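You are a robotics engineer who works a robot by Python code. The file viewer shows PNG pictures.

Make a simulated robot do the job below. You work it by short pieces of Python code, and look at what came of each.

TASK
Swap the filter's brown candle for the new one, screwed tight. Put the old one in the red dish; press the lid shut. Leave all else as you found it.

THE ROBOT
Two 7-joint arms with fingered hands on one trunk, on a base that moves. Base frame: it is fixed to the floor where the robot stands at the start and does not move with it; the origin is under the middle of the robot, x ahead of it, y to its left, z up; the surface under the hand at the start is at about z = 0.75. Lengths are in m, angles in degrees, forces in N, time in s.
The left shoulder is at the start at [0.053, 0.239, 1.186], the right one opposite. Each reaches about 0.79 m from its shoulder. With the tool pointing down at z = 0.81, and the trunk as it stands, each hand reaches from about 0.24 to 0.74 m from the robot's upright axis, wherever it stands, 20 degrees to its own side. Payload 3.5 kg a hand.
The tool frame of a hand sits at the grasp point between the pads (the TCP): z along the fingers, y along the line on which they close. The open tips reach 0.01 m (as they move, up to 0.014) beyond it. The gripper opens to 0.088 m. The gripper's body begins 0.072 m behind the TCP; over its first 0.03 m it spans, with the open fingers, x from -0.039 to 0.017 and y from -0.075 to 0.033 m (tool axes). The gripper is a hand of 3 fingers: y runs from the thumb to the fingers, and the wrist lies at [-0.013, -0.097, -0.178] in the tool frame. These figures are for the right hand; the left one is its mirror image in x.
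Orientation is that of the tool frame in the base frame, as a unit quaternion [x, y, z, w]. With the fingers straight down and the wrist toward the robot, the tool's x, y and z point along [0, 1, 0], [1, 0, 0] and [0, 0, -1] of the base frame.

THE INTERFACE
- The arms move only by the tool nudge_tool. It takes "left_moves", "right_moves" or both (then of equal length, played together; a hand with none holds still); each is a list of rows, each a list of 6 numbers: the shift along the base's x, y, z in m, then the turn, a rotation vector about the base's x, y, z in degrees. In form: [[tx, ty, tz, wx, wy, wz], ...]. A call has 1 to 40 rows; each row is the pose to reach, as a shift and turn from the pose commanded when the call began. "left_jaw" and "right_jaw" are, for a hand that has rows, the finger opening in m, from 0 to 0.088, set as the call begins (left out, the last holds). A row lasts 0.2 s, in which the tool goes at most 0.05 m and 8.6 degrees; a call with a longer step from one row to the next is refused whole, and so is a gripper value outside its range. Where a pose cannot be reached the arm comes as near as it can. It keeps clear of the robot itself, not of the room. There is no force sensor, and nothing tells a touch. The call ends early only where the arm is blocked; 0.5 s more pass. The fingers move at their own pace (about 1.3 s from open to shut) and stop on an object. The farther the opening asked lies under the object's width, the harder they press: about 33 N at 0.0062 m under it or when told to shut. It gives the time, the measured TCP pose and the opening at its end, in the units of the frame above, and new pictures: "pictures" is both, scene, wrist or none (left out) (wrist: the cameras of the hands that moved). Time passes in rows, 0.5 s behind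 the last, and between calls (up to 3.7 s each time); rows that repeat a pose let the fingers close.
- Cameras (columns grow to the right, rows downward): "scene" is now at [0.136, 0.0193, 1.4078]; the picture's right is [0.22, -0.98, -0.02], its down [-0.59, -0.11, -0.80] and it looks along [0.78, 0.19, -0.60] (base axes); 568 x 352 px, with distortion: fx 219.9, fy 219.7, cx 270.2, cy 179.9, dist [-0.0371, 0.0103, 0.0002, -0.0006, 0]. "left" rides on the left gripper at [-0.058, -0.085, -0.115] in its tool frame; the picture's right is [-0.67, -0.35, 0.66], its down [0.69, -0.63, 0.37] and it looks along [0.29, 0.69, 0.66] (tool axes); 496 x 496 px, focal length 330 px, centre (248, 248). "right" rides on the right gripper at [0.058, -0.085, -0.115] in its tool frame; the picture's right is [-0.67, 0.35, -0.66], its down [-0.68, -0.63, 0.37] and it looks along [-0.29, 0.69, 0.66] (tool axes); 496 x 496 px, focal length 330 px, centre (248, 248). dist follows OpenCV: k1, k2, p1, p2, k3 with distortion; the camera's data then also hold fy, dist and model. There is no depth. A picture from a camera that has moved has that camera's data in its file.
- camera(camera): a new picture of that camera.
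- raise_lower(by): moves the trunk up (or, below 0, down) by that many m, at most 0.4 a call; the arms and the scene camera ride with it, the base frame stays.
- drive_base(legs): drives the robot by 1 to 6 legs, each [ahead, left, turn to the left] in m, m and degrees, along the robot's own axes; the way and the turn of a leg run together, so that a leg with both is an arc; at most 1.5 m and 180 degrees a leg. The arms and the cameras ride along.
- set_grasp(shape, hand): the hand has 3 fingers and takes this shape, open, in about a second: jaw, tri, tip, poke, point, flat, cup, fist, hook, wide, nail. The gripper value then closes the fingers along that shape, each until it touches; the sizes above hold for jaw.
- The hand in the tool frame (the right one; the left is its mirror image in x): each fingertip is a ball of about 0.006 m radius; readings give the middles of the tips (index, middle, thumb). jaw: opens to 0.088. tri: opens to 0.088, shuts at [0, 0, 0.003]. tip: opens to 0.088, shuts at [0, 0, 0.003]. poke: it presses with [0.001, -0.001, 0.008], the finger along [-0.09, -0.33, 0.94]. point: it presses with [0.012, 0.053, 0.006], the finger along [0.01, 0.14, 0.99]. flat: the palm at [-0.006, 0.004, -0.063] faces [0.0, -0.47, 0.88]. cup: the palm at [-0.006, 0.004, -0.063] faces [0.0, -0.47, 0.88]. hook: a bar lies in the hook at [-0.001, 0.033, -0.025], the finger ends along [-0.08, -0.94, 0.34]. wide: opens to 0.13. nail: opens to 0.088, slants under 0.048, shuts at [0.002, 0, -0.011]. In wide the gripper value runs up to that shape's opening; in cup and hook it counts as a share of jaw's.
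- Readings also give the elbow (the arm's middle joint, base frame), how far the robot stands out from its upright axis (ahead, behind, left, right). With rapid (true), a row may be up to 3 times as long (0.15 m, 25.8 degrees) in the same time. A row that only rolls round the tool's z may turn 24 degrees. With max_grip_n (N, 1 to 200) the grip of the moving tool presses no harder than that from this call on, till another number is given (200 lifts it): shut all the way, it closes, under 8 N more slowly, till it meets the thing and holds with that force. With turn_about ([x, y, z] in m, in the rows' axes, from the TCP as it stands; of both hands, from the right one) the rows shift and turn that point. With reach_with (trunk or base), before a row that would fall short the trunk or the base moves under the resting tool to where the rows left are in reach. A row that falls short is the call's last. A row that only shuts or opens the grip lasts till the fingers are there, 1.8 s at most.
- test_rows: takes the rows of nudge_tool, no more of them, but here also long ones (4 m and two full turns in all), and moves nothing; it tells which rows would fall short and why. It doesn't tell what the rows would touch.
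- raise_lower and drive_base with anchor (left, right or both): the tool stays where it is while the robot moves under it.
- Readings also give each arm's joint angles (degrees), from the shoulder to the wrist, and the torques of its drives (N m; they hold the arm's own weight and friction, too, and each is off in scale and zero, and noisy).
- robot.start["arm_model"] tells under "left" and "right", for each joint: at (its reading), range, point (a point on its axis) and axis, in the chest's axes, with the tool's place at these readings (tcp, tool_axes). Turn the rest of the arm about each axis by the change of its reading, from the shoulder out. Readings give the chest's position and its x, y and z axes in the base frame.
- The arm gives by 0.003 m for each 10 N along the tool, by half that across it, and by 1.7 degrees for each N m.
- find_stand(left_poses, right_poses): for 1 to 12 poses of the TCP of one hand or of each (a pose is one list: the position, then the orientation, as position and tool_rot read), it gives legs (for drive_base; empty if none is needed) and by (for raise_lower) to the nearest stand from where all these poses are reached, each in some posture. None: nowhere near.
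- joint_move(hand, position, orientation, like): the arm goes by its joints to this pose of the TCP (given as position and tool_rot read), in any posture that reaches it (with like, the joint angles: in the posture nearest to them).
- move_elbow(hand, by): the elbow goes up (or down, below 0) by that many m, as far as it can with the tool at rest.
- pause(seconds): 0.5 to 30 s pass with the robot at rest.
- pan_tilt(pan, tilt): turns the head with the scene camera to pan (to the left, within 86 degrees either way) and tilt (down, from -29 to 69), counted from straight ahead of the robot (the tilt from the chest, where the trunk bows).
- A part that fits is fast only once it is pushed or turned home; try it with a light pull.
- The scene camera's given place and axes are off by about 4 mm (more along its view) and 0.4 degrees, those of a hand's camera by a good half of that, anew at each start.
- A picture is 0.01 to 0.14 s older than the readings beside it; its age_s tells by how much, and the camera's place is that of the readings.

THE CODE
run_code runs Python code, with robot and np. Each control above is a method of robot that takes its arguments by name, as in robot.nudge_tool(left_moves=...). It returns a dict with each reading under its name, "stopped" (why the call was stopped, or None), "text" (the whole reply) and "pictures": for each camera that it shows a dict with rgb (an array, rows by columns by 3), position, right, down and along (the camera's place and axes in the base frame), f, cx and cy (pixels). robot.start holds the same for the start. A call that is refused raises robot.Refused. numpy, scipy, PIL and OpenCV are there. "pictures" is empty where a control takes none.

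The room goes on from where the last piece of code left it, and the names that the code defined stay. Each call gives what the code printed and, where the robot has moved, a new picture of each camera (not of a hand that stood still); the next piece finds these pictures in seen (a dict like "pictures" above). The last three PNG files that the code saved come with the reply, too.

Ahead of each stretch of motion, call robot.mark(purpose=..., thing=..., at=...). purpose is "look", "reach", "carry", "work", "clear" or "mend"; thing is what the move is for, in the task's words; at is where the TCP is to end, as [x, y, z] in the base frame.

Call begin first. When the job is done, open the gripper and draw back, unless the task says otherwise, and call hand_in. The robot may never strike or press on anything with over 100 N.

Request:
begin()

```text
The code runs in /workdir/runs/start0.
clock: 0.0
left_position: [0.4928, 0.2613, 1.0189]
left_tool_rot: [0.707, 0.707, -0.001, 0.0]
left_opening: 0.0875
left_shape: jaw
left_fingertips: [[-0.0053, 0.049, 0.0022], [0.0095, 0.0495, 0.002], [0.0002, -0.0499, 0.001]]
left_joint angles: [41.1, 4.6, 17.8, 120.6, 73.9, -162.6, 66.8]
left_joint torques: [8.14, 1.5, -1.1, 4.1, -0.09, -0.03, -0.11]
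left_elbow: [0.247, 0.2453, 0.9532]
right_position: [0.5265, -0.1687, 1.0722]
right_tool_rot: [0.707, 0.707, -0.001, 0.0]
right_opening: 0.0877
right_shape: jaw
right_fingertips: [[0.0047, 0.0494, 0.0019], [-0.0096, 0.0491, 0.0033], [0.0001, -0.0507, 0.0009]]
right_joint angles: [103.9, 68.1, -88.6, 113.4, -133.2, 78.4, -126.9]
right_joint torques: [13.94, 2.37, 4.27, -0.77, -0.29, -0.17, 0.07]
right_elbow: [0.2782, -0.4227, 1.2955]
trunk travel left (down, up): [-0.262, 0.193]
robot x, y, heading: [-0.0025, -0.0002, -0.2]
stands out: [0.59, 0.23, 0.326, 0.494]
chest position: [0.0036, -0.0004, 1.1854]
chest axes: [[0.9947, 0.0, -0.1026], [0.0, 1.0, 0.0003], [0.1026, -0.0003, 0.9947]]
head pan, tilt: [12.5, 31.1]
at 0 s; pictures: scene, right, left
```

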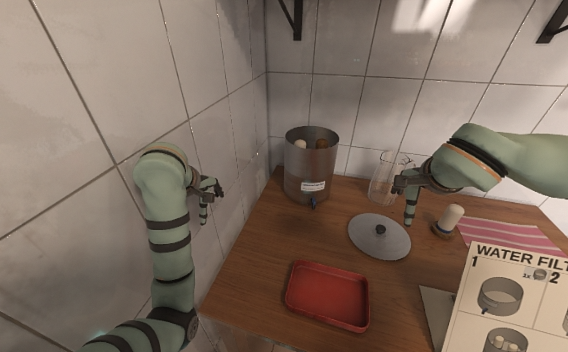

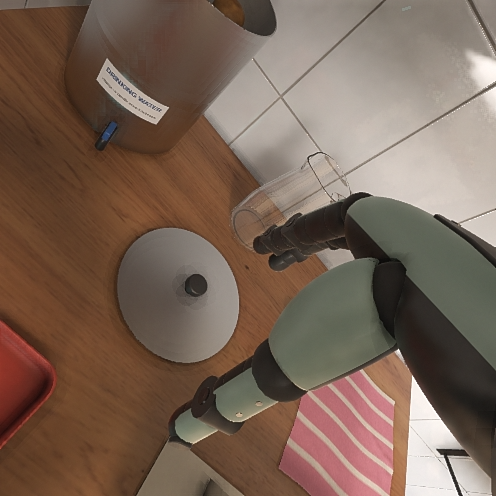

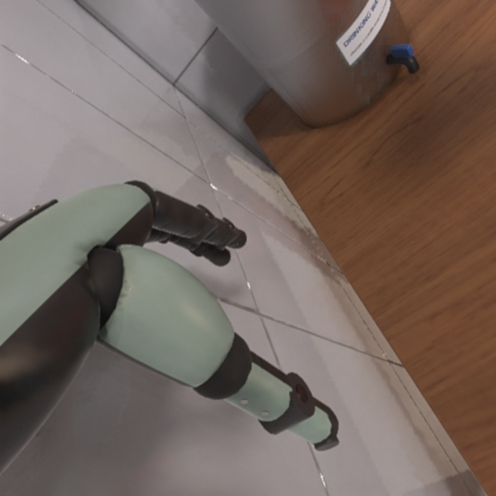

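```python
from PIL import Image
import cv2, json
print(robot.start.keys())
print(robot.start['arm_model'])
P=robot.start['pictures']
for k,v in P.items():
    print(k,{a:b for a,b in v.items() if a!='rgb'})
def save(p,name,box=None,s=3):
    im=Image.fromarray(p['rgb'])
    if box: im=im.crop(box)
    im=im.resize((int(im.width*s),int(im.height*s)),Image.LANCZOS); im.save(name)
save(P['scene'],'a.png',s=3)
save(P['scene'],'b.png',(260,110,480,270),s=6)
save(P['right'],'c.png',s=2)
```

```text
dict_keys(['stopped', 'text', 'clock', 'left_position', 'left_tool_rot', 'left_opening', 'left_shape', 'left_fingertips', 'left_joint angles', 'left_joint torques', 'left_elbow', 'right_position', 'right_tool_rot', 'right_opening', 'right_shape', 'right_fingertips', 'right_joint angles', 'right_joint torques', 'right_elbow', 'trunk travel left (down, up)', 'robot x, y, heading', 'stands out', 'chest position', 'chest axes', 'head pan, tilt', 'pictures', 'arm_model'])
{'left': {'at': [41.09, 4.56, 17.76, 120.64, 73.88, -162.57, 66.83], 'range': [[-66.0, 170.0], [-23.0, 147.0], [-147.0, 147.0], [2.0, 144.0], [-164.0, 164.0], [-164.0, 164.0], [-172.0, 172.0]], 'point': [[0.0363, 0.1734, 0.0009], [0.0494, 0.2393, 0.0056], [0.1076, 0.24, -0.0635], [0.2652, 0.2451, -0.2064], [0.3221, 0.2556, -0.1299], [0.3854, 0.2739, 0.053], [0.423, 0.2739, 0.0128]], 'axis': [[0.0009, -0.9554, -0.2952], [0.7518, -0.1941, 0.6302], [-0.6436, -0.0082, 0.7653], [0.0927, -0.9934, 0.0674], [-0.3257, -0.0942, -0.9408], [-0.9233, -0.3403, -0.1779], [-0.6826, 0.0001, 0.7308]], 'slides': [False, False, False, False, False, False, False], 'tcp': [0.5005, 0.2612, -0.1137], 'tool_axes': [[0.0004, 1.0, 0.0002], [0.9944, -0.0004, 0.1053], [0.1053, 0.0001, -0.9944]]}, 'right': {'at': [103.9, 68.1, -88.65, 113.35, -133.16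, 78.4, -126.89], 'range': [[-66.0, 170.0], [-23.0, 147.0], [-147.0, 147.0], [2.0, 144.0], [-164.0, 164.0], [-164.0, 164.0], [-172.0, 172.0]], 'point': [[0.0363, -0.1727, 0.001], [0.0556, -0.2328, 0.0247], [0.1108, -0.2957, 0.0586], [0.2611, -0.4234, 0.1384], [0.3265, -0.3532, 0.1362], [0.4129, -0.181, 0.11], [0.4504, -0.1811, 0.0698]], 'axis': [[-0.0009, -0.9553, 0.2958], [0.2429, -0.2871, -0.9266], [0.6109, -0.6967, 0.3761], [-0.2607, 0.2716, 0.9265], [0.4442, 0.8858, -0.1347], [-0.1649, 0.52, -0.8381], [0.682, -0.0005, -0.7313]], 'slides': [False, False, False, False, False, False, False], 'tcp': [0.5278, -0.1684, -0.0567], 'tool_axes': [[0.0008, 1.0, 0.0], [0.9945, -0.0008, 0.1046], [0.1046, -0.0001, -0.9945]]}}
scene {'position': array([0.136 , 0.0193, 1.4078]), 'right': array([ 0.2157, -0.9762, -0.0225]), 'down': array([-0.5892, -0.1117, -0.8002]), 'along': array([ 0.7787,  0.1859, -0.5993]), 'f': 219.9, 'cx': 270.2, 'cy': 179.9, 'fy': 219.7, 'dist': array([-0.0371,  0.0103,  0.0002, -0.0006,  0.    ]), 'model': 'radial', 'age_s': 0.023}
right {'position': array([ 0.4413, -0.1123,  1.1877]), 'right': array([ 0.3479, -0.6708,  0.6551]), 'down': array([-0.6307, -0.6843, -0.3659]), 'along': array([ 0.6937, -0.2859, -0.6611]), 'f': 329.7, 'cx': 248.0, 'cy': 248.0, 'age_s': 0.037}
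left {'position': array([0.4097, 0.2022, 1.1335]), 'right': array([-0.3488, -0.6693, -0.6561]), 'down': array([-0.6293,  0.6861, -0.3652]), 'along': array([ 0.6945,  0.2855, -0.6605]), 'f': 329.7, 'cx': 248.0, 'cy': 248.0, 'age_s': 0.029}
at 0 s; pictures: a.png, b.png, c.png
```

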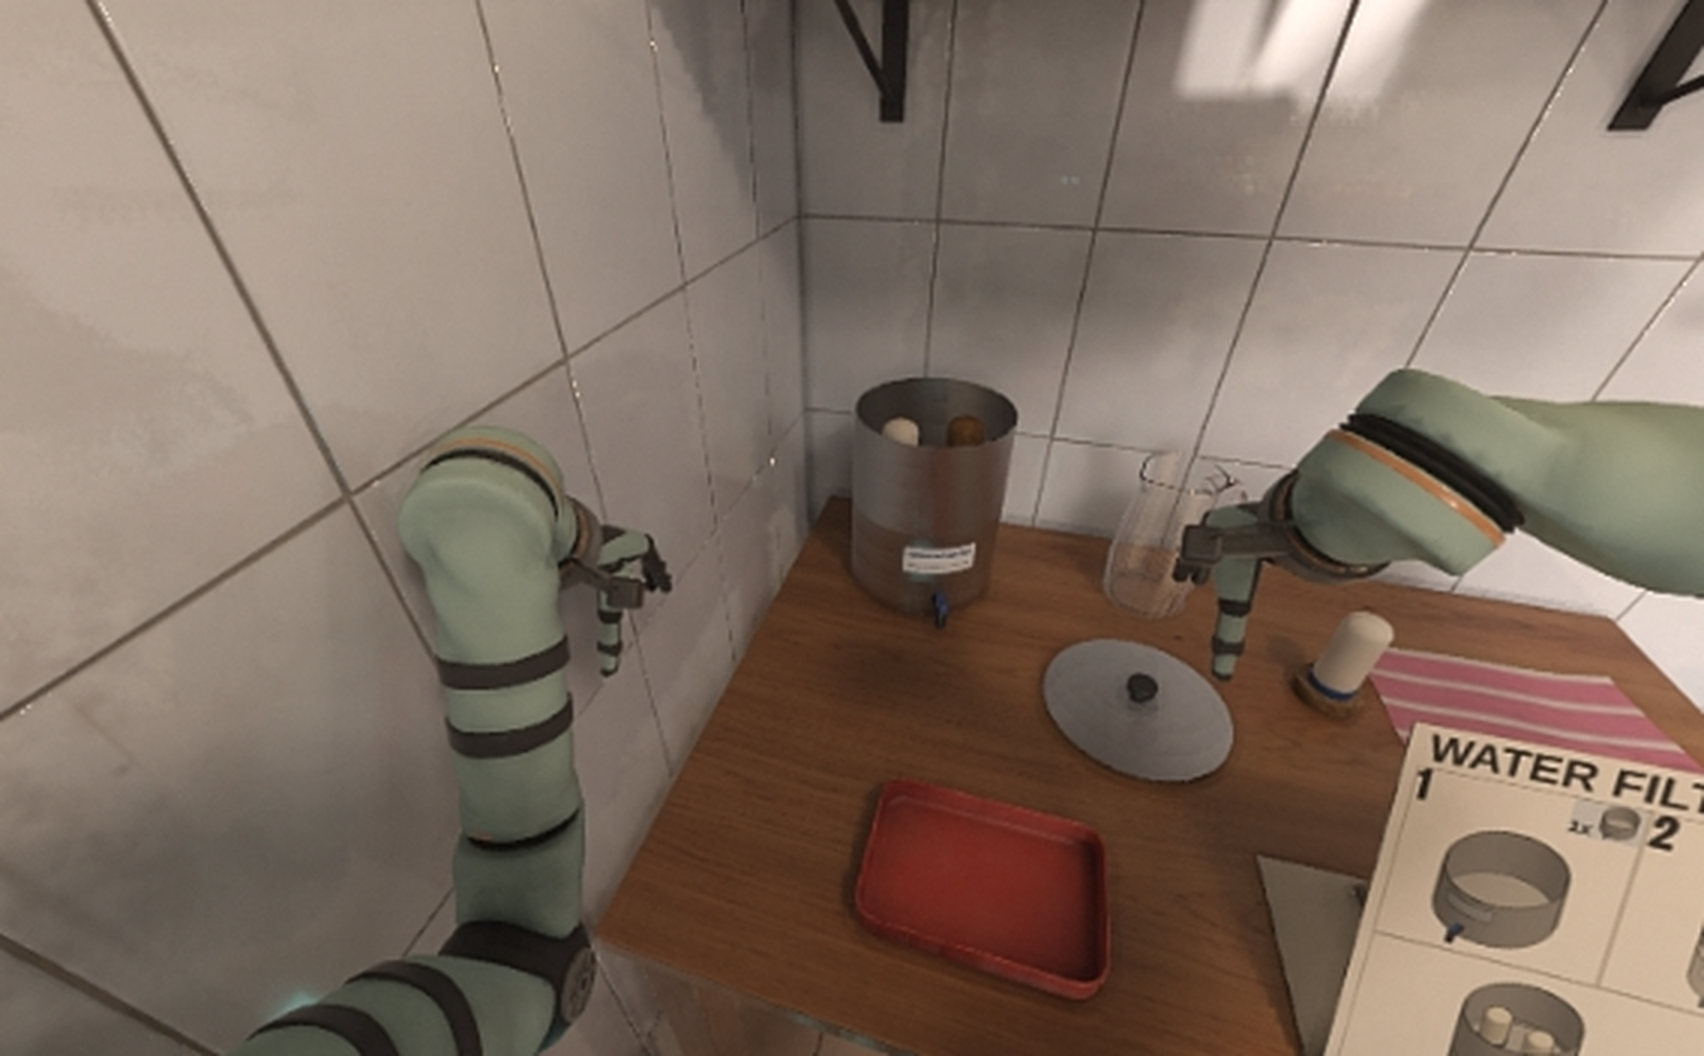

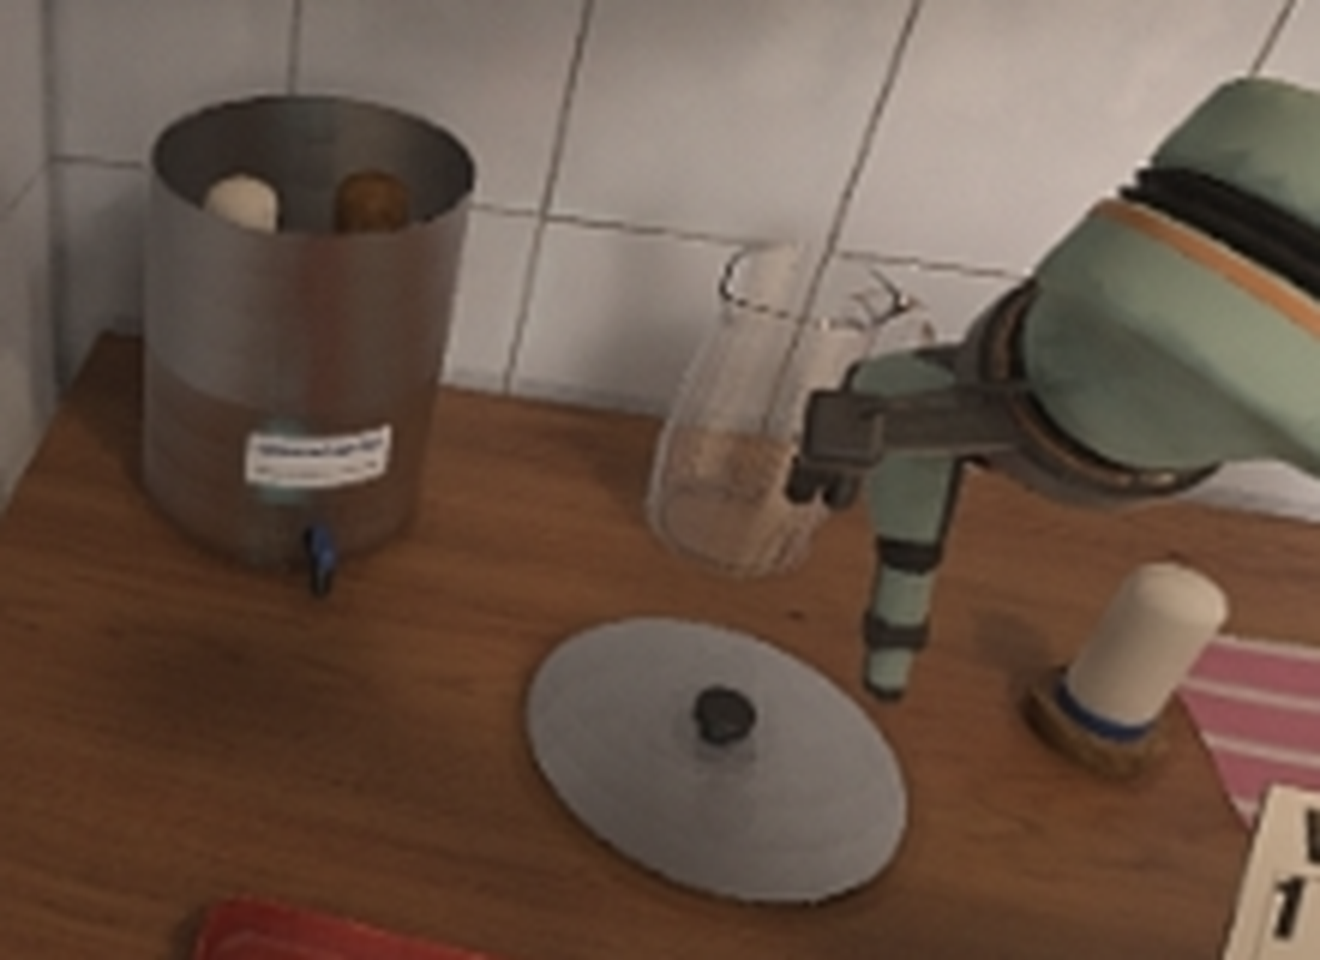

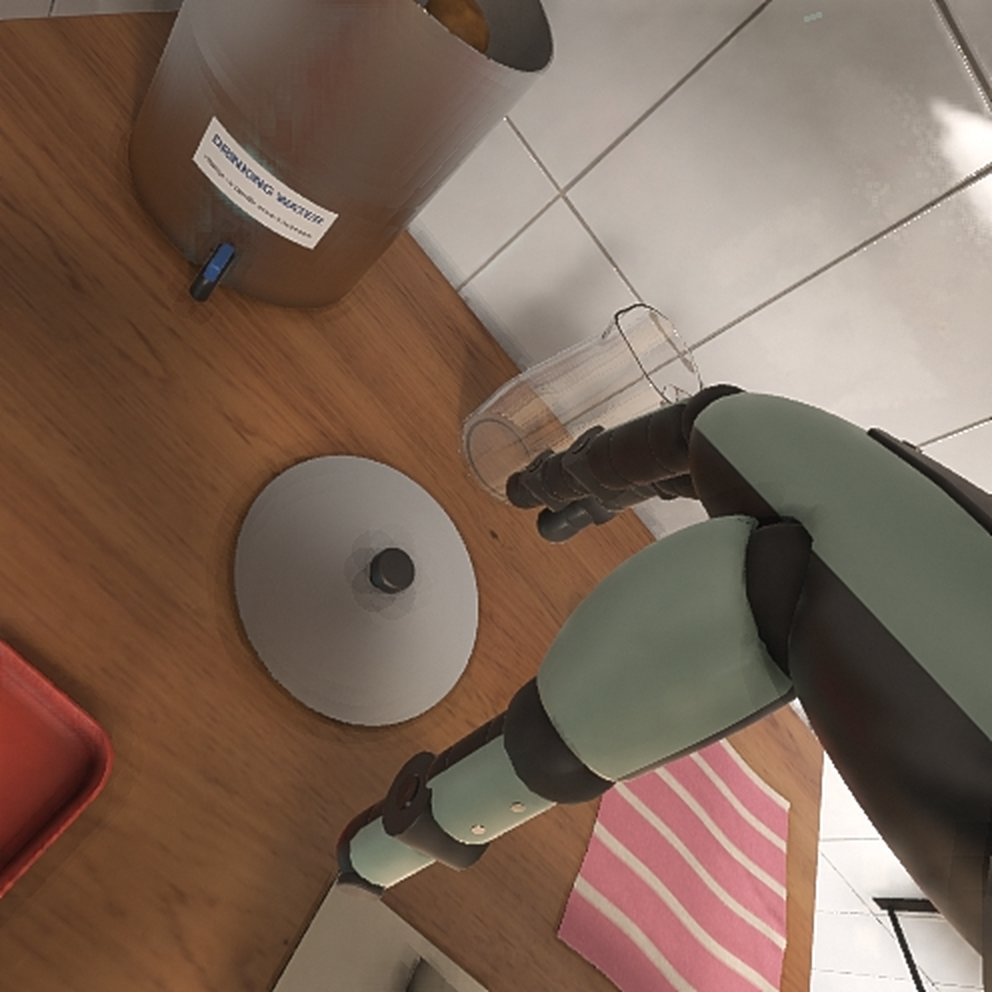

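```python
robot.mark(purpose="look", thing="the filter's manual card", at=robot.start['right_position'])
r=robot.pan_tilt(pan=-35,tilt=48)
S1=r['pictures']['scene']
save(S1,'a.png',s=3)
print(r['text'])
```

```text
clock: 1.6
left_position: [0.4927, 0.2611, 1.0189]
left_tool_rot: [0.707, 0.707, -0.001, -0.001]
left_opening: 0.0875
left_shape: jaw
left_fingertips: [[-0.0053, 0.049, 0.0022], [0.0095, 0.0495, 0.002], [0.0002, -0.0499, 0.001]]
left_joint angles: [41.1, 4.4, 17.8, 120.6, 73.9, -162.8, 66.9]
left_joint torques: [8.24, 1.65, -1.23, 4.17, -0.06, -0.04, -0.1]
left_elbow: [0.2479, 0.2457, 0.9543]
right_position: [0.5268, -0.1689, 1.0721]
right_tool_rot: [0.707, 0.707, -0.001, 0.0]
right_opening: 0.0877
right_shape: jaw
right_fingertips: [[0.0047, 0.0494, 0.0019], [-0.0096, 0.0491, 0.0033], [0.0001, -0.0507, 0.0009]]
right_joint angles: [103.9, 68.1, -88.6, 113.2, -133.1, 78.4, -127.0]
right_joint torques: [13.75, 2.04, 4.67, -0.7, -0.22, -0.11, 0.09]
right_elbow: [0.2782, -0.4227, 1.2955]
trunk travel left (down, up): [-0.262, 0.193]
robot x, y, heading: [-0.0025, -0.0002, -0.2]
stands out: [0.59, 0.23, 0.326, 0.494]
chest position: [0.0037, -0.0005, 1.1854]
chest axes: [[0.9947, 0.0, -0.1026], [0.0, 1.0, 0.0003], [0.1026, -0.0003, 0.9947]]
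head pan, tilt: [-35.0, 48.0]
at 2 s; pictures: scene, a.png
```

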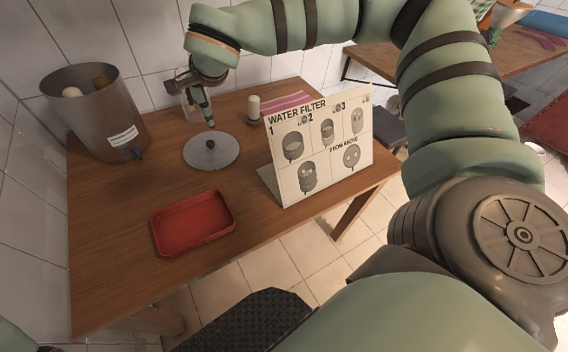

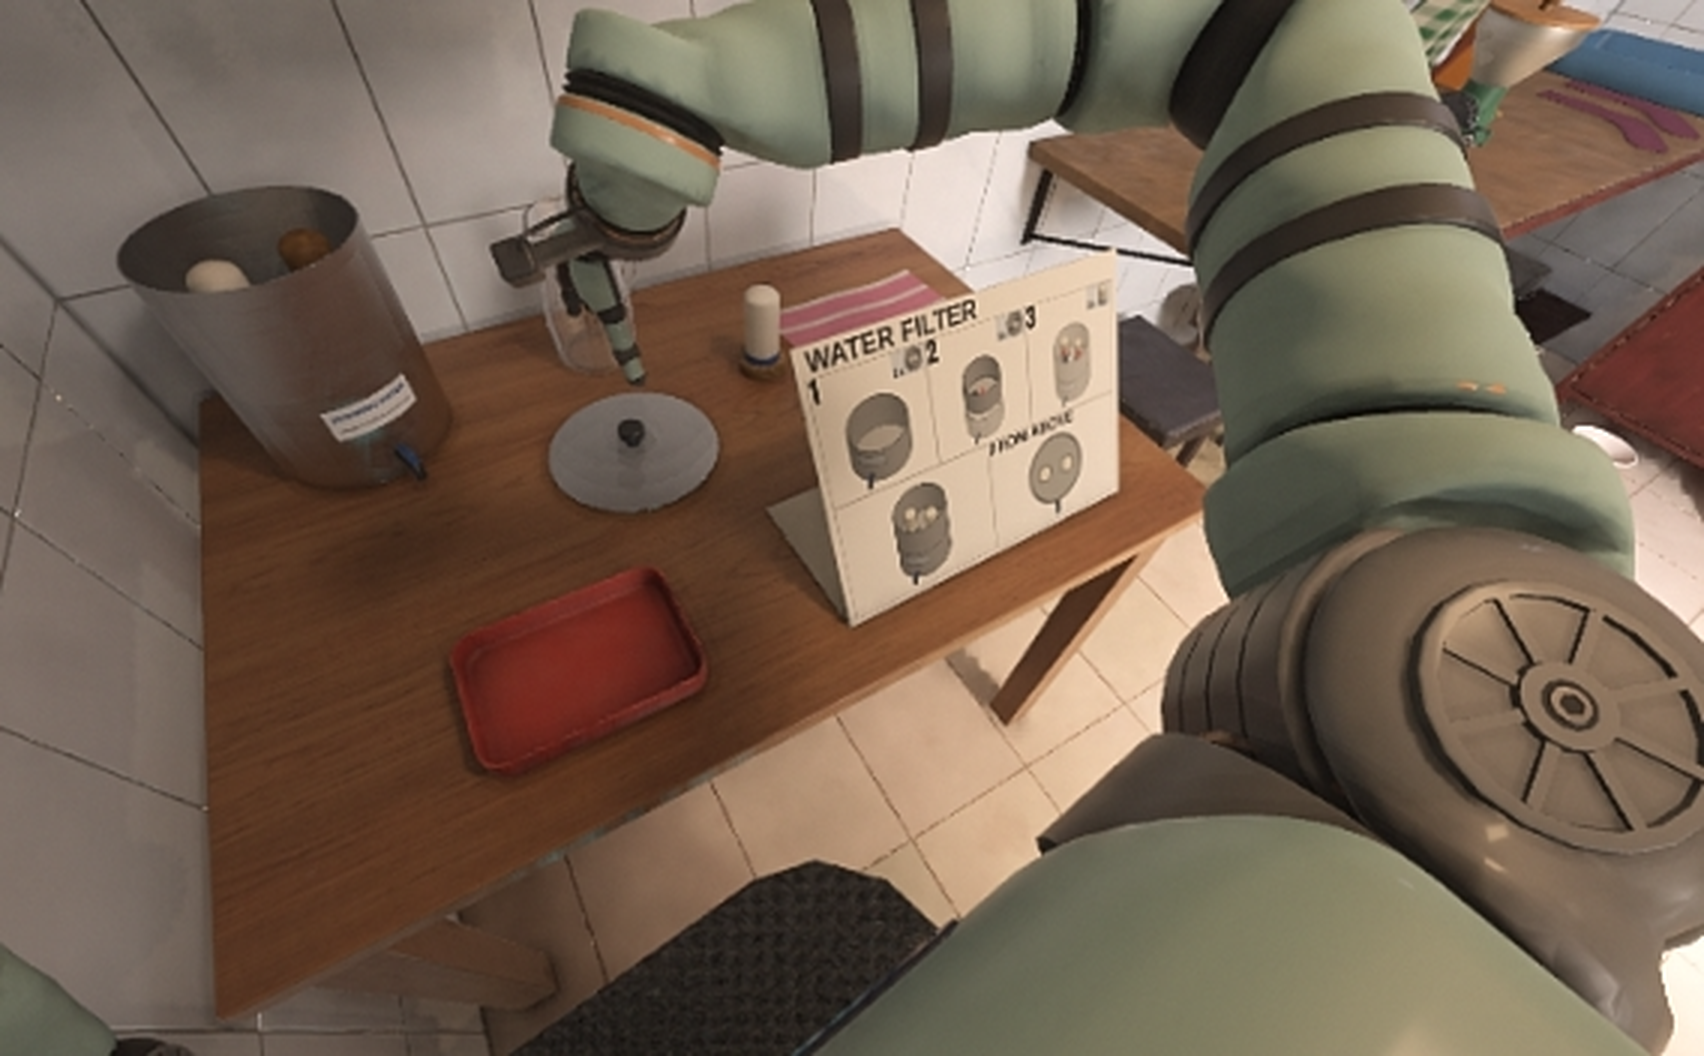

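```python
# average several frames to lower noise
def avg(cam,n=6):
    ps=[robot.camera(camera=cam)['pictures'][cam] for i in range(n)]
    p=dict(ps[-1]); p['rgb']=np.clip(np.mean([q['rgb'].astype(float) for q in ps],0),0,255).astype(np.uint8); return p
S1=avg('scene')
save(S1,'a.png',(255,75,385,215),s=9)
def ray(p,u,v):
    if 'dist' in p and p.get('dist') is not None:
        K=np.array([[p['f'],0,p['cx']],[0,p.get('fy',p['f']),p['cy']],[0,0,1]])
        x,y=cv2.undistortPoints(np.array([[[u,v]]],float),K,np.array(p['dist']))[0,0]
    else:
        x=(u-p['cx'])/p['f']; y=(v-p['cy'])/p['f']
    d=x*np.array(p['right'])+y*np.array(p['down'])+np.array(p['along'])
    return np.array(p['position']),d/np.linalg.norm(d)
def onz(p,u,v,z):
    o,d=ray(p,u,v); return o+d*(z-o[2])/d[2]
def proj(p,X):
    X=np.atleast_2d(X)-np.array(p['position'])
    c=np.stack([X@p['right'],X@p['down'],X@p['along']],1)
    x=c[:,0]/c[:,2]; y=c[:,1]/c[:,2]
    if p.get('dist') is not None:
        k1,k2,p1,p2,k3=p['dist']; r2=x*x+y*y; f=1+k1*r2+k2*r2*r2+k3*r2**3
        x,y=x*f+2*p1*x*y+p2*(r2+2*x*x), y*f+p1*(r2+2*y*y)+2*p2*x*y
    return np.stack([p['f']*x+p['cx'],p.get('fy',p['f'])*y+p['cy']],1)
def tri(obs):
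    A=np.zeros((3,3));b=np.zeros(3)
    for p,u,v in obs:
        o,d=ray(p,u,v); M=np.eye(3)-np.outer(d,d); A+=M; b+=M@o
    X=np.linalg.solve(A,b)
    return X,[np.round(proj(p,X)[0]-[u,v],1) for p,u,v in obs]
S0=P['scene'];R0=P['right'];L0=P['left']
print('knob top',tri([(S0,260+725/6,110+712/6),(R0,197,285),(S1,631/3,430/3)]))
print('tap tip',tri([(S0,260+320/6,110+590/6),(R0,100,147),(L0,414,70),(S1,422/3,475/3)]))
print('label tl',tri([(S0,260+250/6,110+433/6),(R0,107,58),(L0,337,43),(S1,321/3,414/3)]))
print('knot',tri([(S0,260+796/6,110+614/6),(R0,247,267.5)]))
print('table corner',tri([(S0,260+103/6,110+335/6),(L0,244,119)]))
for n,(u,v) in dict(fl=(600/3,935/3),bl=(832/3,497/3),br=(1613/3,618/3)).items(): print(n,onz(S0,u,v,.75))
for n,(u,v) in dict(fl=(217/3,1017/3),fr=(1205/3,490/3),br=(897/3,229/3)).items(): print(n,onz(S1,u,v,.75))
print(S1['position'])
```

```text
knob top (array([ 0.71055373, -0.23526327,  0.80722545]), [array([-0.2, -0. ]), array([0.1, 0.3]), array([ 0. , -0.1])])
tap tip (array([0.81502798, 0.00225523, 0.76104576]), [array([-0.5,  0.2]), array([ 1.3, -1.4]), array([-0. , -1.6]), array([0.6, 0.7])])
label tl (array([0.84289928, 0.06093722, 0.86852602]), [array([-0.6,  0.3]), array([ 2. , -1.1]), array([-0.2, -1.5]), array([0.6, 0.7])])
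knot (array([ 0.8195625 , -0.3005269 ,  0.79234629]), [array([-0.3, -0.1]), array([0.4, 0.4])])
table corner (array([1.15728401, 0.22120693, 0.72871348]), [array([-0.1, -0.3]), array([0.7, 0.1])])
fl [0.3495518  0.28382936 0.75      ]
bl [1.12464357 0.21304952 0.75      ]
br [ 1.02261089 -0.9399873   0.75      ]
fl [0.35217354 0.29241822 0.75      ]
fr [ 0.26537859 -0.85912918  0.75      ]
br [ 1.01659516 -0.92930184  0.75      ]
[ 0.1099 -0.0462  1.385 ]
at 2 s; pictures: a.png
```

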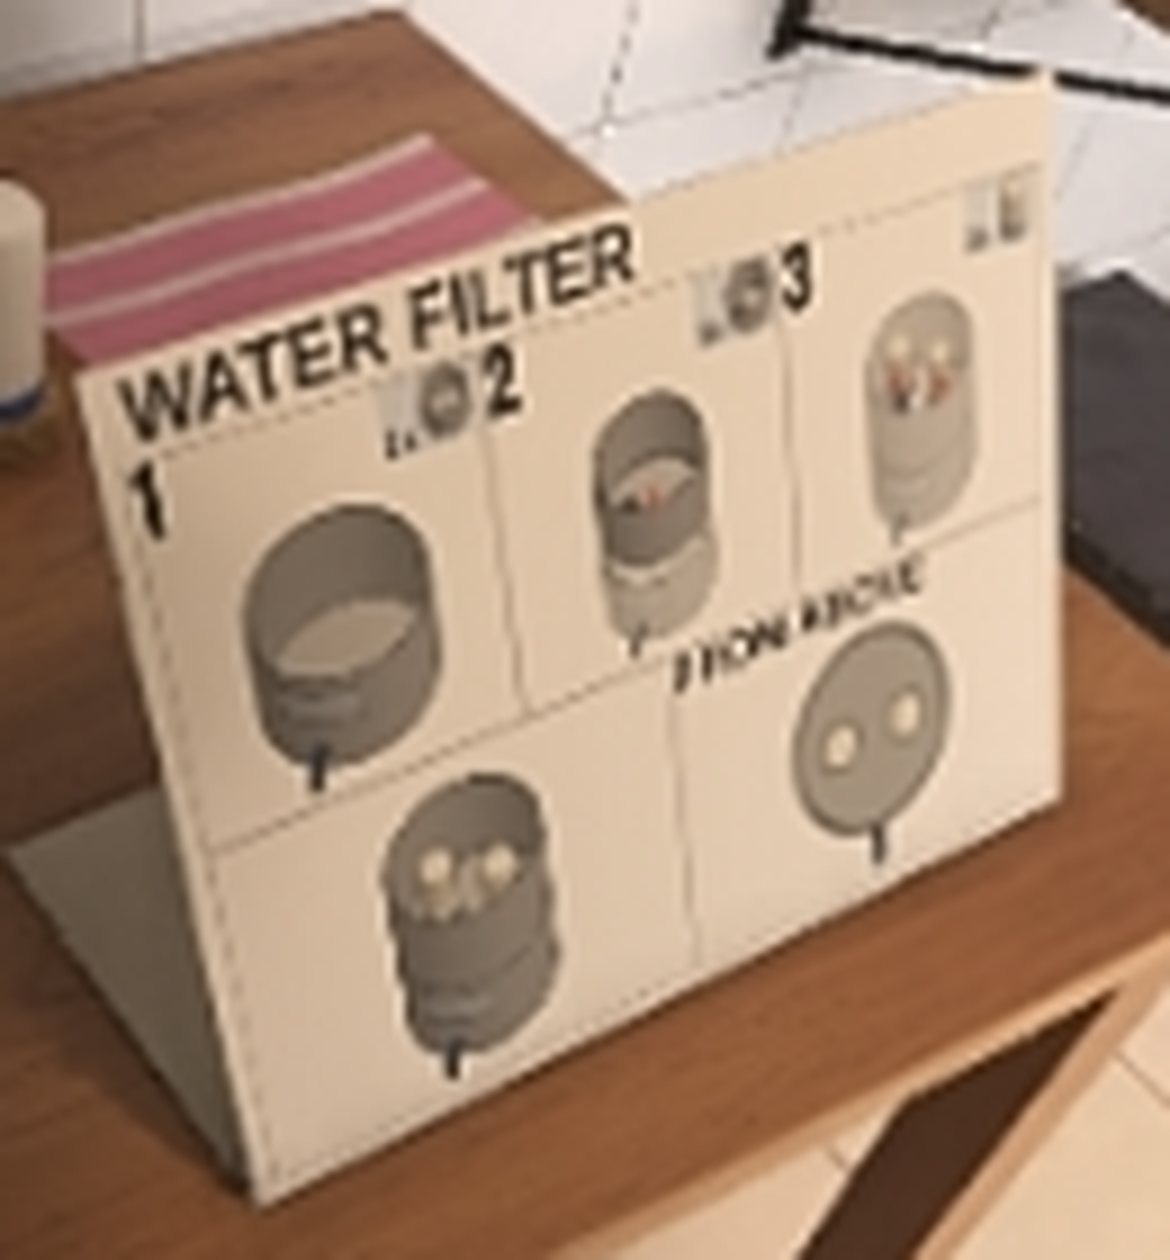

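```python
from scipy.optimize import least_squares
R0=avg('right');L0=avg('left')
save(S1,'a.png',(30,50,170,180),s=9)
save(R0,'b.png',(50,0,300,170),s=6)
save(L0,'c.png',(180,0,440,170),s=6)
```

```text
at 2 s; pictures: a.png, b.png, c.png
```

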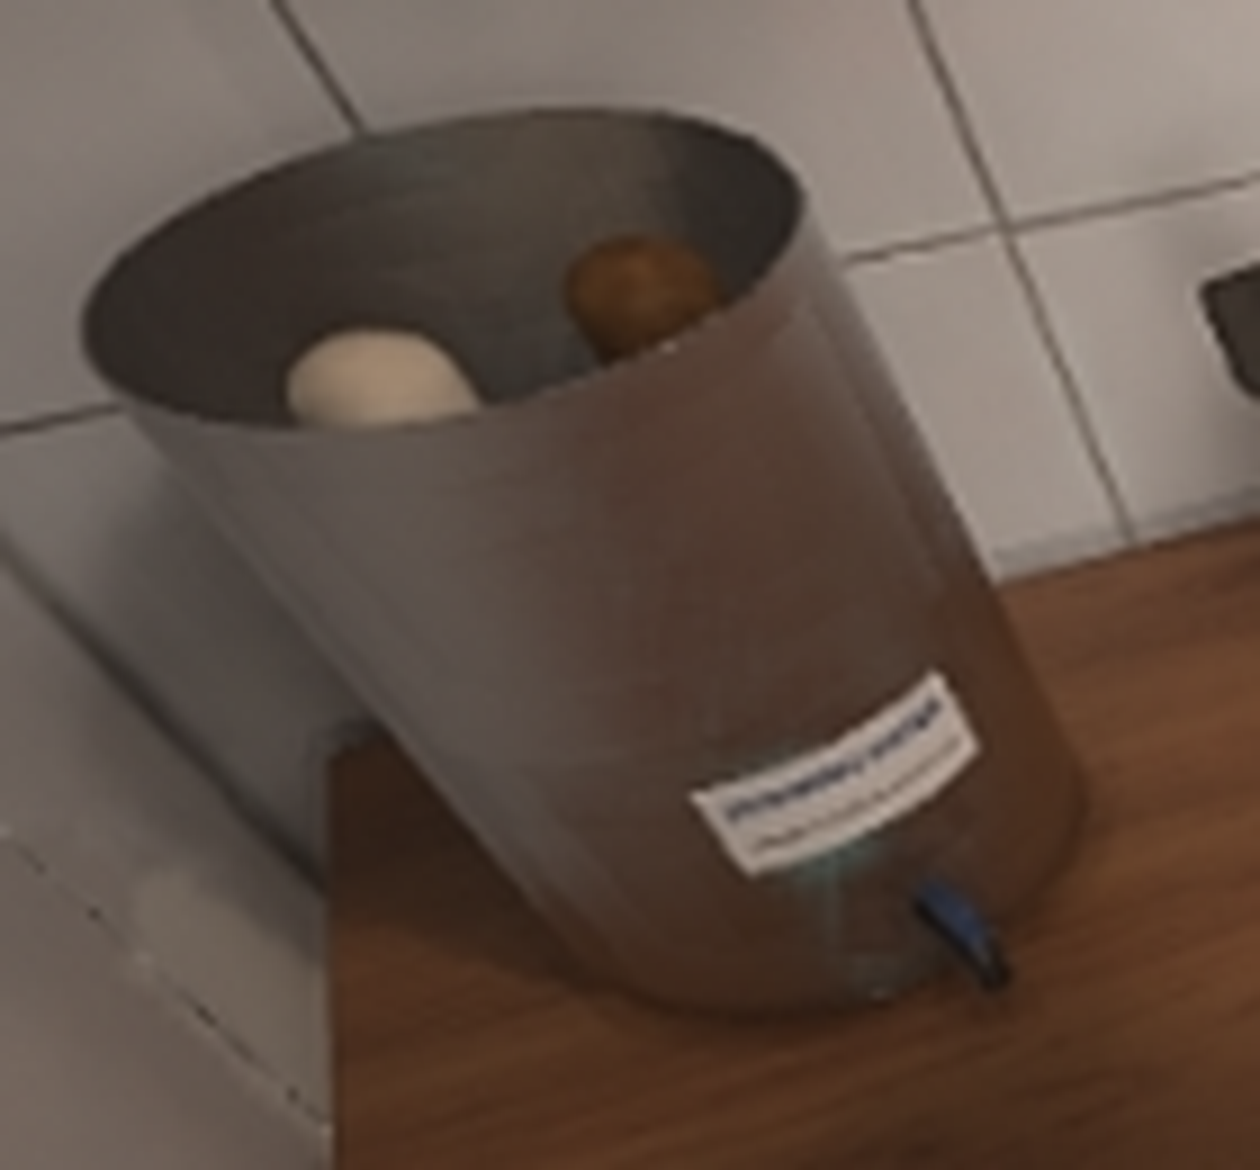

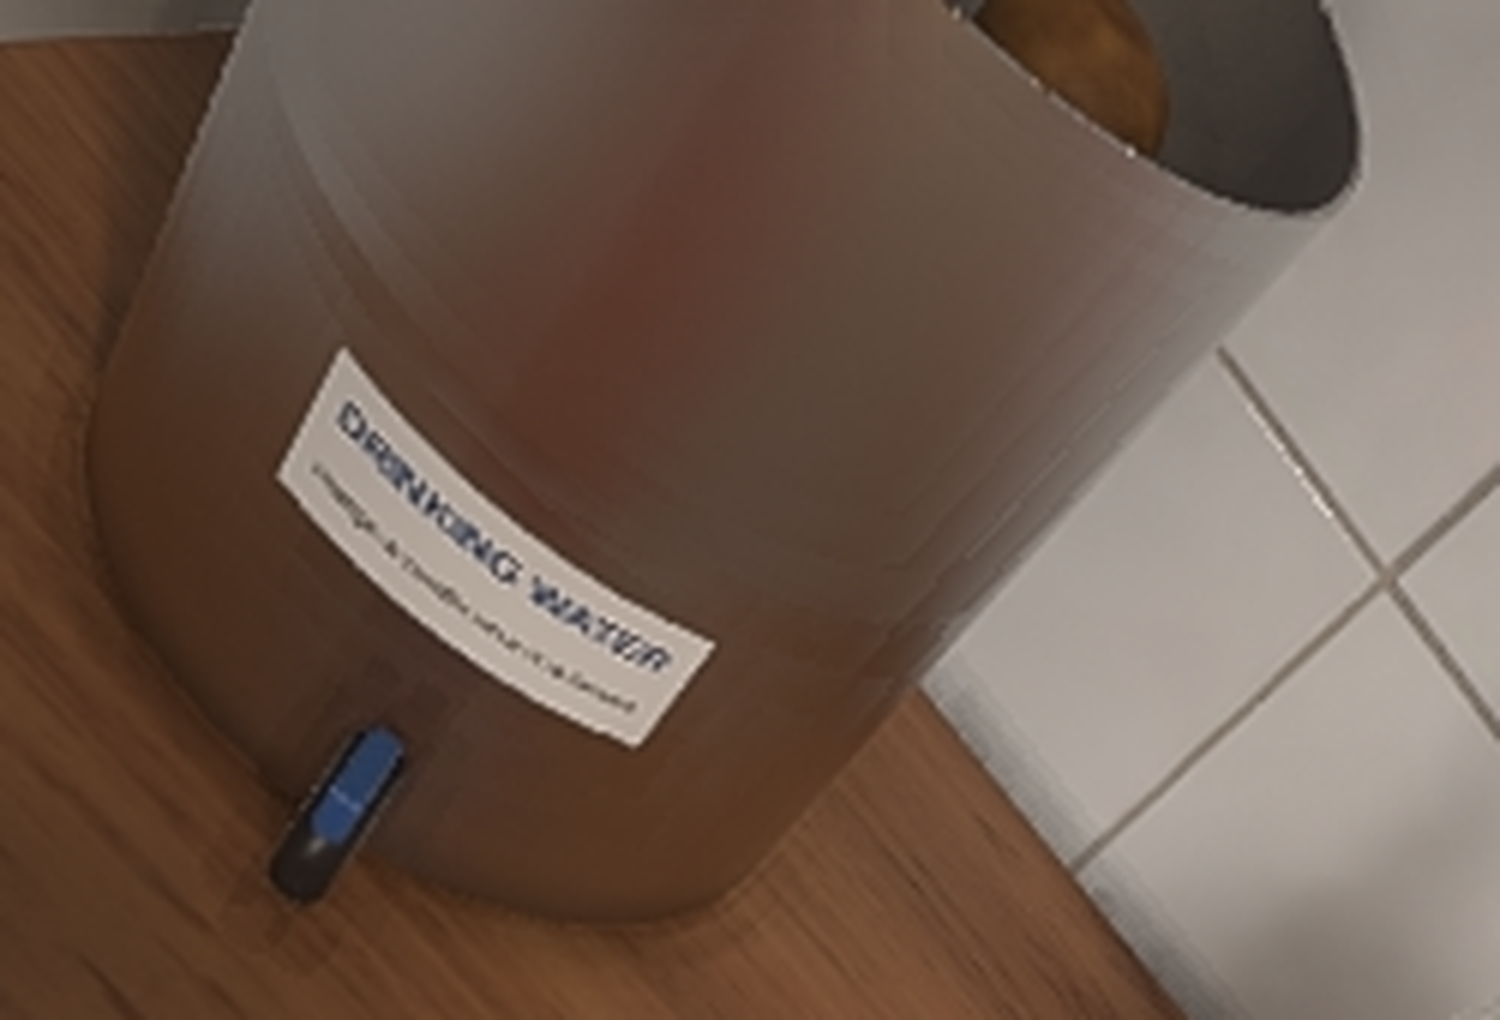

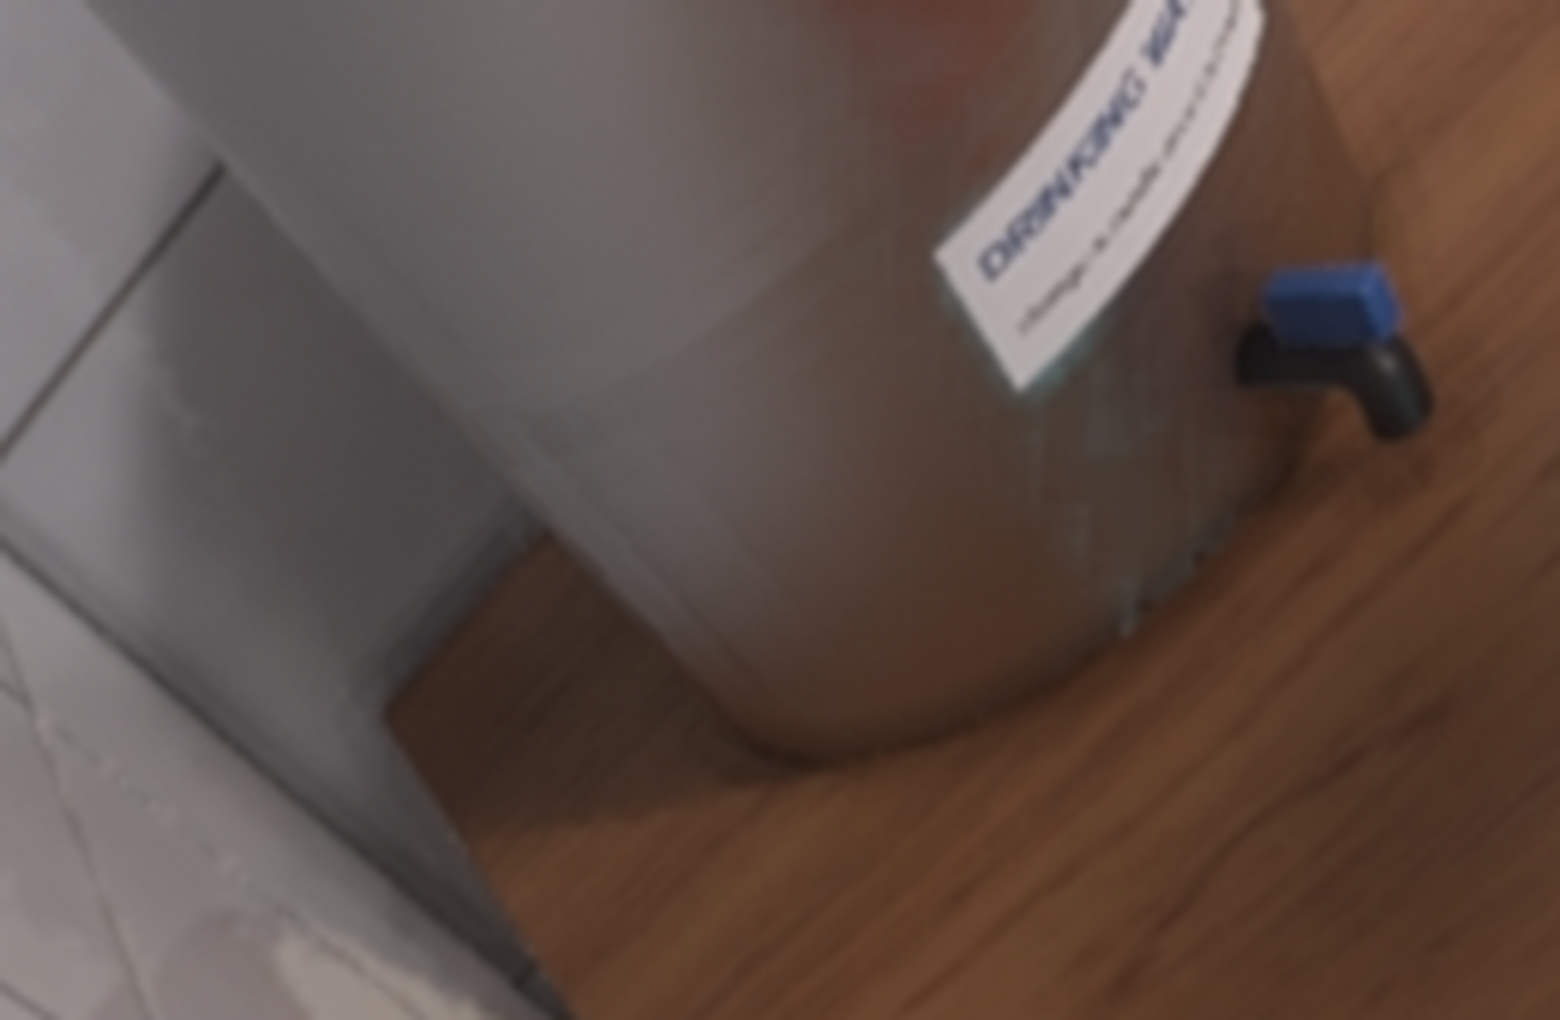

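```python
def pts(p,x0,y0,s,l): return [(p,x0+u/s,y0+v/s) for u,v in l]
def circ_res(obs,cx,cy,z,r):
    t=np.linspace(0,2*np.pi,1440); C=np.stack([cx+r*np.cos(t),cy+r*np.sin(t),z+0*t],1)
    out=[];cache={}
    for p,u,v in obs:
        if id(p) not in cache: cache[id(p)]=proj(p,C)
        q=cache[id(p)]; d=np.linalg.norm(q-[u,v],axis=1); i=d[:-1].argmin()
        tg=q[i+1]-q[i]; tg/=np.linalg.norm(tg); e=np.array([u,v])-q[i]
        out.append(tg[0]*e[1]-tg[1]*e[0])
    return np.array(out)
def fitcirc(obs,x0,z=None,r=None):
    def un(x): return x[0],x[1],(x[2] if z is None else z),(x[3] if r is None else r)
    s=least_squares(lambda x:circ_res(obs,*un(x)),x0,diff_step=1e-4,x_scale=0.01)
    return np.round(un(s.x),4),np.round(s.fun,1)
rim=pts(S1,30,50,9,[(82,325),(150,240),(360,135),(560,107),(740,135),(803,205),(735,303),(600,372),(480,406),(300,428),(150,402)])+pts(R0,50,0,6,[(955,12),(1040,88),(1130,152),(1290,213),(1358,150),(1325,10)])+pts(S0,260,110,6,[(150,165),(200,117),(320,95),(420,120),(474,175),(420,218),(320,234),(200,210)])
print('rim',fitcirc(rim,[.96,.03,1.03,.12]))
base=pts(R0,50,0,6,[(90,460),(110,580),(200,710),(430,880),(600,922),(700,905)])+pts(L0,180,0,6,[(790,765),(900,755),(1050,690),(1200,575),(1290,470)])+pts(S1,30,50,9,[(640,1000),(760,1020),(900,985),(1050,880),(1085,800)])
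print('base',fitcirc(base,[.96,.03,.75,.12]))
print('base',fitcirc(base,[.96,.03,.75,.12],z=.75))
print('brown',tri([(S1,30+640/9,50+270/9),(S0,260+372/6,110+187/6),(R0,50+1110/6,40/6)]))
print('white',tri([(S1,30+370/9,50+360/9),(S0,260+241/6,110+190/6)]))
print('newtop',tri([(S1,761/3,293/3),(S0,260+1185/6,110+590/6)]), onz(S0,260+1097/6,110+735/6,.755),onz(S1,762/3,366/3,.755))
print('wall corner/tile',tri([(S0,800/3,216/3),(S1,62/3,300/3)]))
print('tile',tri([(S0,1053/3,437/3),(S1,425/3,226/3),(R0,562/2,192/2)]))
for u,v in [(890/3,783/3),(1105/3,825/3),(1103/3,995/3),(855/3,915/3)]: print('dish',onz(S0,u,v,.78))
for u,v in [(850/3,625/3),(1118/3,490/3),(766/3,510/3)]: print('card',onz(S1,u,v,.75))
print('card top',tri([(S0,1415/3,724/3),(S1,790/3,349/3)]))
```

```text
rim (array([0.9785, 0.0451, 1.0077, 0.1075]), array([ 0.8,  0.1,  1. ,  0.7,  0.5,  0.6, -0.2, -0.6, -0.8, -0.6, -0.5,
        1.2,  1. ,  0.4, -1.5, -0.9, -0.1, -0.5, -1.4,  0.3,  0.3,  1.6,
       -0. , -0.1, -0.3]))
base (array([0.9506, 0.0431, 0.745 , 0.1064]), array([-0.5,  1.1,  0.6,  0.4,  0.1,  0.2,  0.7,  0. , -0.2,  0.1,  0.2,
       -1.3, -1.3, -1.7, -1.3, -0.3]))
base (array([0.9468, 0.0428, 0.75  , 0.1073]), array([-1.8,  0.5,  0.4,  0.5,  0.2, -0. ,  1.3,  0.8,  0.5,  0.5,  0.3,
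       -1.4, -1.2, -1.5, -1.2, -0.5]))
brown (array([ 0.96266597, -0.00308821,  0.9970611 ]), [array([-0.3,  0.2]), array([-0. ,  0.2]), array([ 1. , -0.1])])
white (array([0.9538207 , 0.0837276 , 0.99279424]), [array([0. , 0.2]), array([ 0.1, -0.1])])
newtop (array([ 0.74259898, -0.44531457,  0.91271058]), [array([-0. , -0.1]), array([-0.1,  0.1])]) [ 0.78451148 -0.48276817  0.755     ] [ 0.78881995 -0.47612261  0.755     ]
wall corner/tile (array([ 0.03914065, -0.03546127,  1.4209806 ]), [array([-71.3, -14. ]), array([138.6, -20.2])])
tile (array([ 1.10210838, -0.13832951,  0.91455765]), [array([-0.7,  0.6]), array([0.4, 0.1]), array([ 2.1, -0.8])])
dish [0.54533696 0.03761313 0.78      ]
dish [ 0.53982257 -0.18000439  0.78      ]
dish [ 0.38232864 -0.16004458  0.78      ]
dish [0.40459776 0.05179346 0.78      ]
card [ 0.36393847 -0.32219328  0.75      ]
card [ 0.33172906 -0.75175292  0.75      ]
card [ 0.55279151 -0.33267339  0.75      ]
card top (array([ 0.49097553, -0.31543589,  1.037213  ]), [array([ 0.2, -0.3]), array([-0.1,  0.3])])
at 2 s; pictures: none, as the robot has not moved
```

```python
from scipy.spatial.transform import Rotation as Rot
R_down=Rot.from_matrix(np.array([[0,1,0],[1,0,0],[0,0,-1]]).T)
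def qy(yaw,lean=0): return list((Rot.from_euler('z',yaw,degrees=True)*Rot.from_euler('y',-lean,degrees=True)*R_down).as_quat())
for yaws in ([0],[30],[60],[-30,30],[0,45,90],[-20,45,110]):
    try:
        r=robot.find_stand(right_poses=[[0.96,0,0.97]+qy(y) for y in yaws]+[[0.96,0,1.15]+qy(yaws[-1])])
        print(yaws,{k:v for k,v in r.items() if k not in('pictures','text')} if isinstance(r,dict) else r)
    except Exception as e: print(e)
print('wall',tri([(S0,731/3,640/3),(L0,402,365)]))
print('wall',tri([(S0,715/3,520/3),(L0,258,313)]))
print('wall',tri([(S0,772/3,462/3),(L0,213,187)]))
print('wall',tri([(S0,806/3,410/3),(L0,174,85)]))
for z in (0.15,.25,.35): print(onz(S1,810/3,862/3,z))
save(L0,'a.png',s=2)
```

```text
[0] {'stopped': None, 'legs': None, 'by': None}
[30] {'stopped': None, 'legs': None, 'by': None}
[60] {'stopped': None, 'legs': None, 'by': None}
[-30, 30] {'stopped': None, 'legs': None, 'by': None}
[0, 45, 90] {'stopped': None, 'legs': None, 'by': None}
[-20, 45, 110] {'stopped': None, 'legs': None, 'by': None}
wall (array([0.43368055, 0.18216509, 1.07822898]), [array([-15.2,   0. ]), array([ 131. , -175.9])])
wall (array([0.27667141, 0.09321093, 1.30788935]), [array([-15.6,  -6.8]), array([-16.6,  10.1])])
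wall (array([1.57855248, 0.49080927, 0.47490438]), [array([-3. ,  6.5]), array([ -7.1, -12.9])])
wall (array([1.16721648, 0.26830296, 0.89929098]), [array([-0.2, -0.2]), array([ 0.8, -0.1])])
[ 0.2655422  -0.24213746  0.15      ]
[ 0.25293959 -0.22627208  0.25      ]
[ 0.24033699 -0.2104067   0.35      ]
at 2 s; pictures: scene, a.png
```

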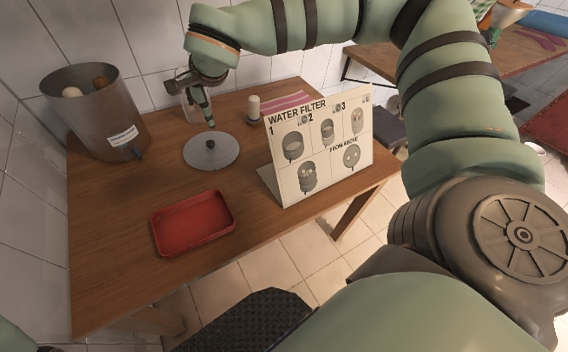

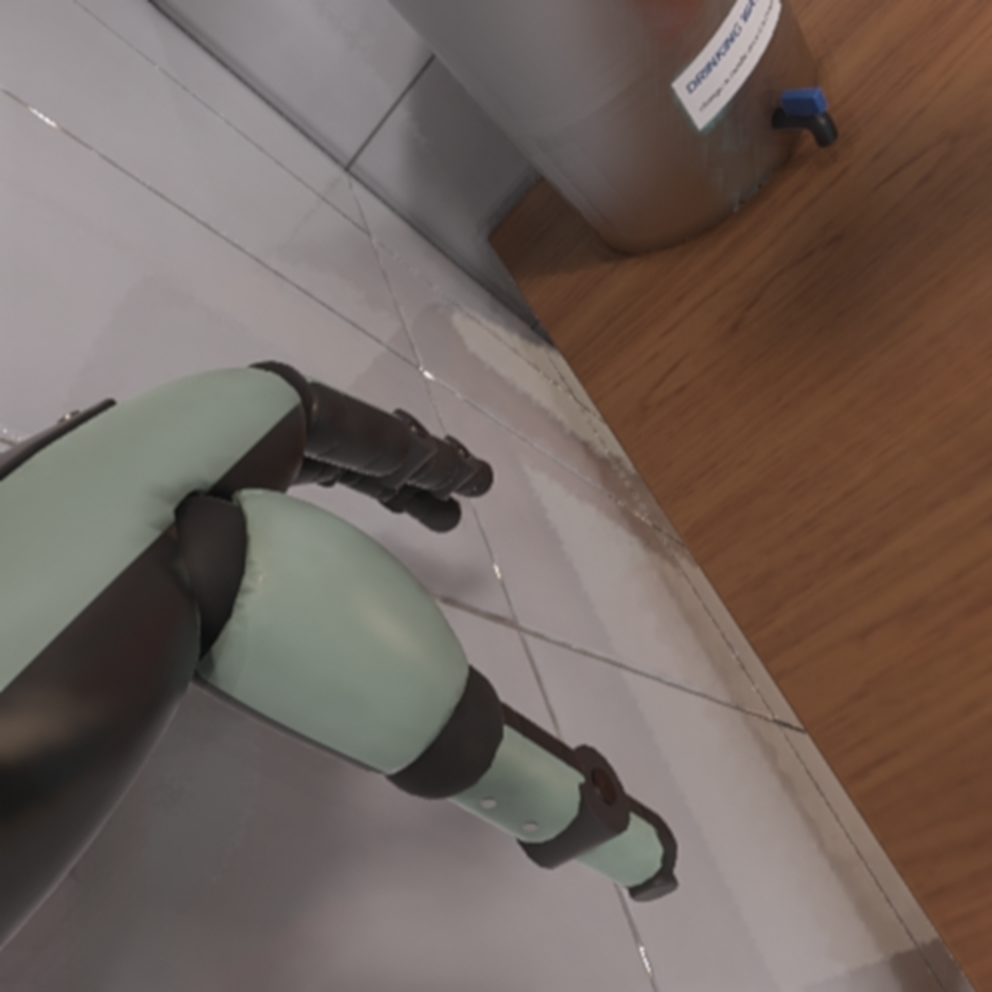

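```python
for pose in ([0.96,0,0.97]+qy(0),[0.96,0,0.97]+qy(30),[0.9,0,0.97]+qy(0),[0.85,0,0.97]+qy(0),[0.8,0,0.97]+qy(0),[0.96,0,1.15]+qy(0),[0.787,-0.48,0.85]+qy(0)):
    r=robot.find_stand(right_poses=[[float(x) for x in pose]])
    print(np.round(pose,2),r['text'])
r=robot.test_rows(right_moves=[[0.96-0.5268,0.169,0.97-1.072,0,0,0]])
print(r['text'])
print('wall',tri([(S0,731/3,640/3),(L0,517/2,628/2)]))
print('wall',tri([(S0,715/3,520/3),(L0,425/2,372/2)]))
print('wall',tri([(S0,772/3,462/3),(L0,370/2,233/2)]))
```

```text
[0.96 0.   0.97 0.71 0.71 0.   0.  ] legs: [[0.075, 0.0, 0.0], [0.0, 0.0, 60.0]]
by: -0.1
[0.96 0.   0.97 0.5  0.87 0.   0.  ] legs: [[0.075, 0.0, 0.0], [0.0, 0.0, 60.0]]
by: -0.1
[0.9  0.   0.97 0.71 0.71 0.   0.  ] legs: [[0.075, 0.0, 0.0], [0.0, 0.0, 60.0]]
by: -0.1
[0.85 0.   0.97 0.71 0.71 0.   0.  ] legs: [[0.075, 0.0, 0.0], [0.0, 0.0, 30.0]]
by: -0.2
[0.8  0.   0.97 0.71 0.71 0.   0.  ] legs: [[0.075, 0.0, 0.0], [0.0, 0.0, 30.0]]
by: -0.1
[0.96 0.   1.15 0.71 0.71 0.   0.  ] legs: [[0.075, 0.0, 0.0], [0.0, 0.0, 90.0]]
by: 0.1
[ 0.79 -0.48  0.85  0.71  0.71  0.    0.  ] legs: [[0.15, -0.075, 0.0]]
by: -0.2
right hand would fall short: row 1 (row 1: joint 7 at its end (1 is at the shoulder); short by 0.248 m and 0.0 degrees; no clear posture reaches the last pose from here; it does with the base 0.3 m ahead and 0.0 to the left and the trunk moved by -0.15; with reach_with the robot looks for a place from which the rows are in reach)
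right fingertips at the last pose, as now bent (base frame): [[1.007, 0.005, 0.97], [1.008, -0.009, 0.969], [0.908, 0.0, 0.971]]
wall (array([0.25489447, 0.08219093, 1.30954102]), [array([-18.6, -31.3]), array([-34.4,  -3.6])])
wall (array([0.84205301, 0.32156276, 0.87381168]), [array([0.8, 1.2]), array([-4.1, -0.2])])
wall (array([0.94715534, 0.27206599, 0.92263655]), [array([-0.9, -0.8]), array([ 3.3, -0.7])])
at 2 s; pictures: scene
```

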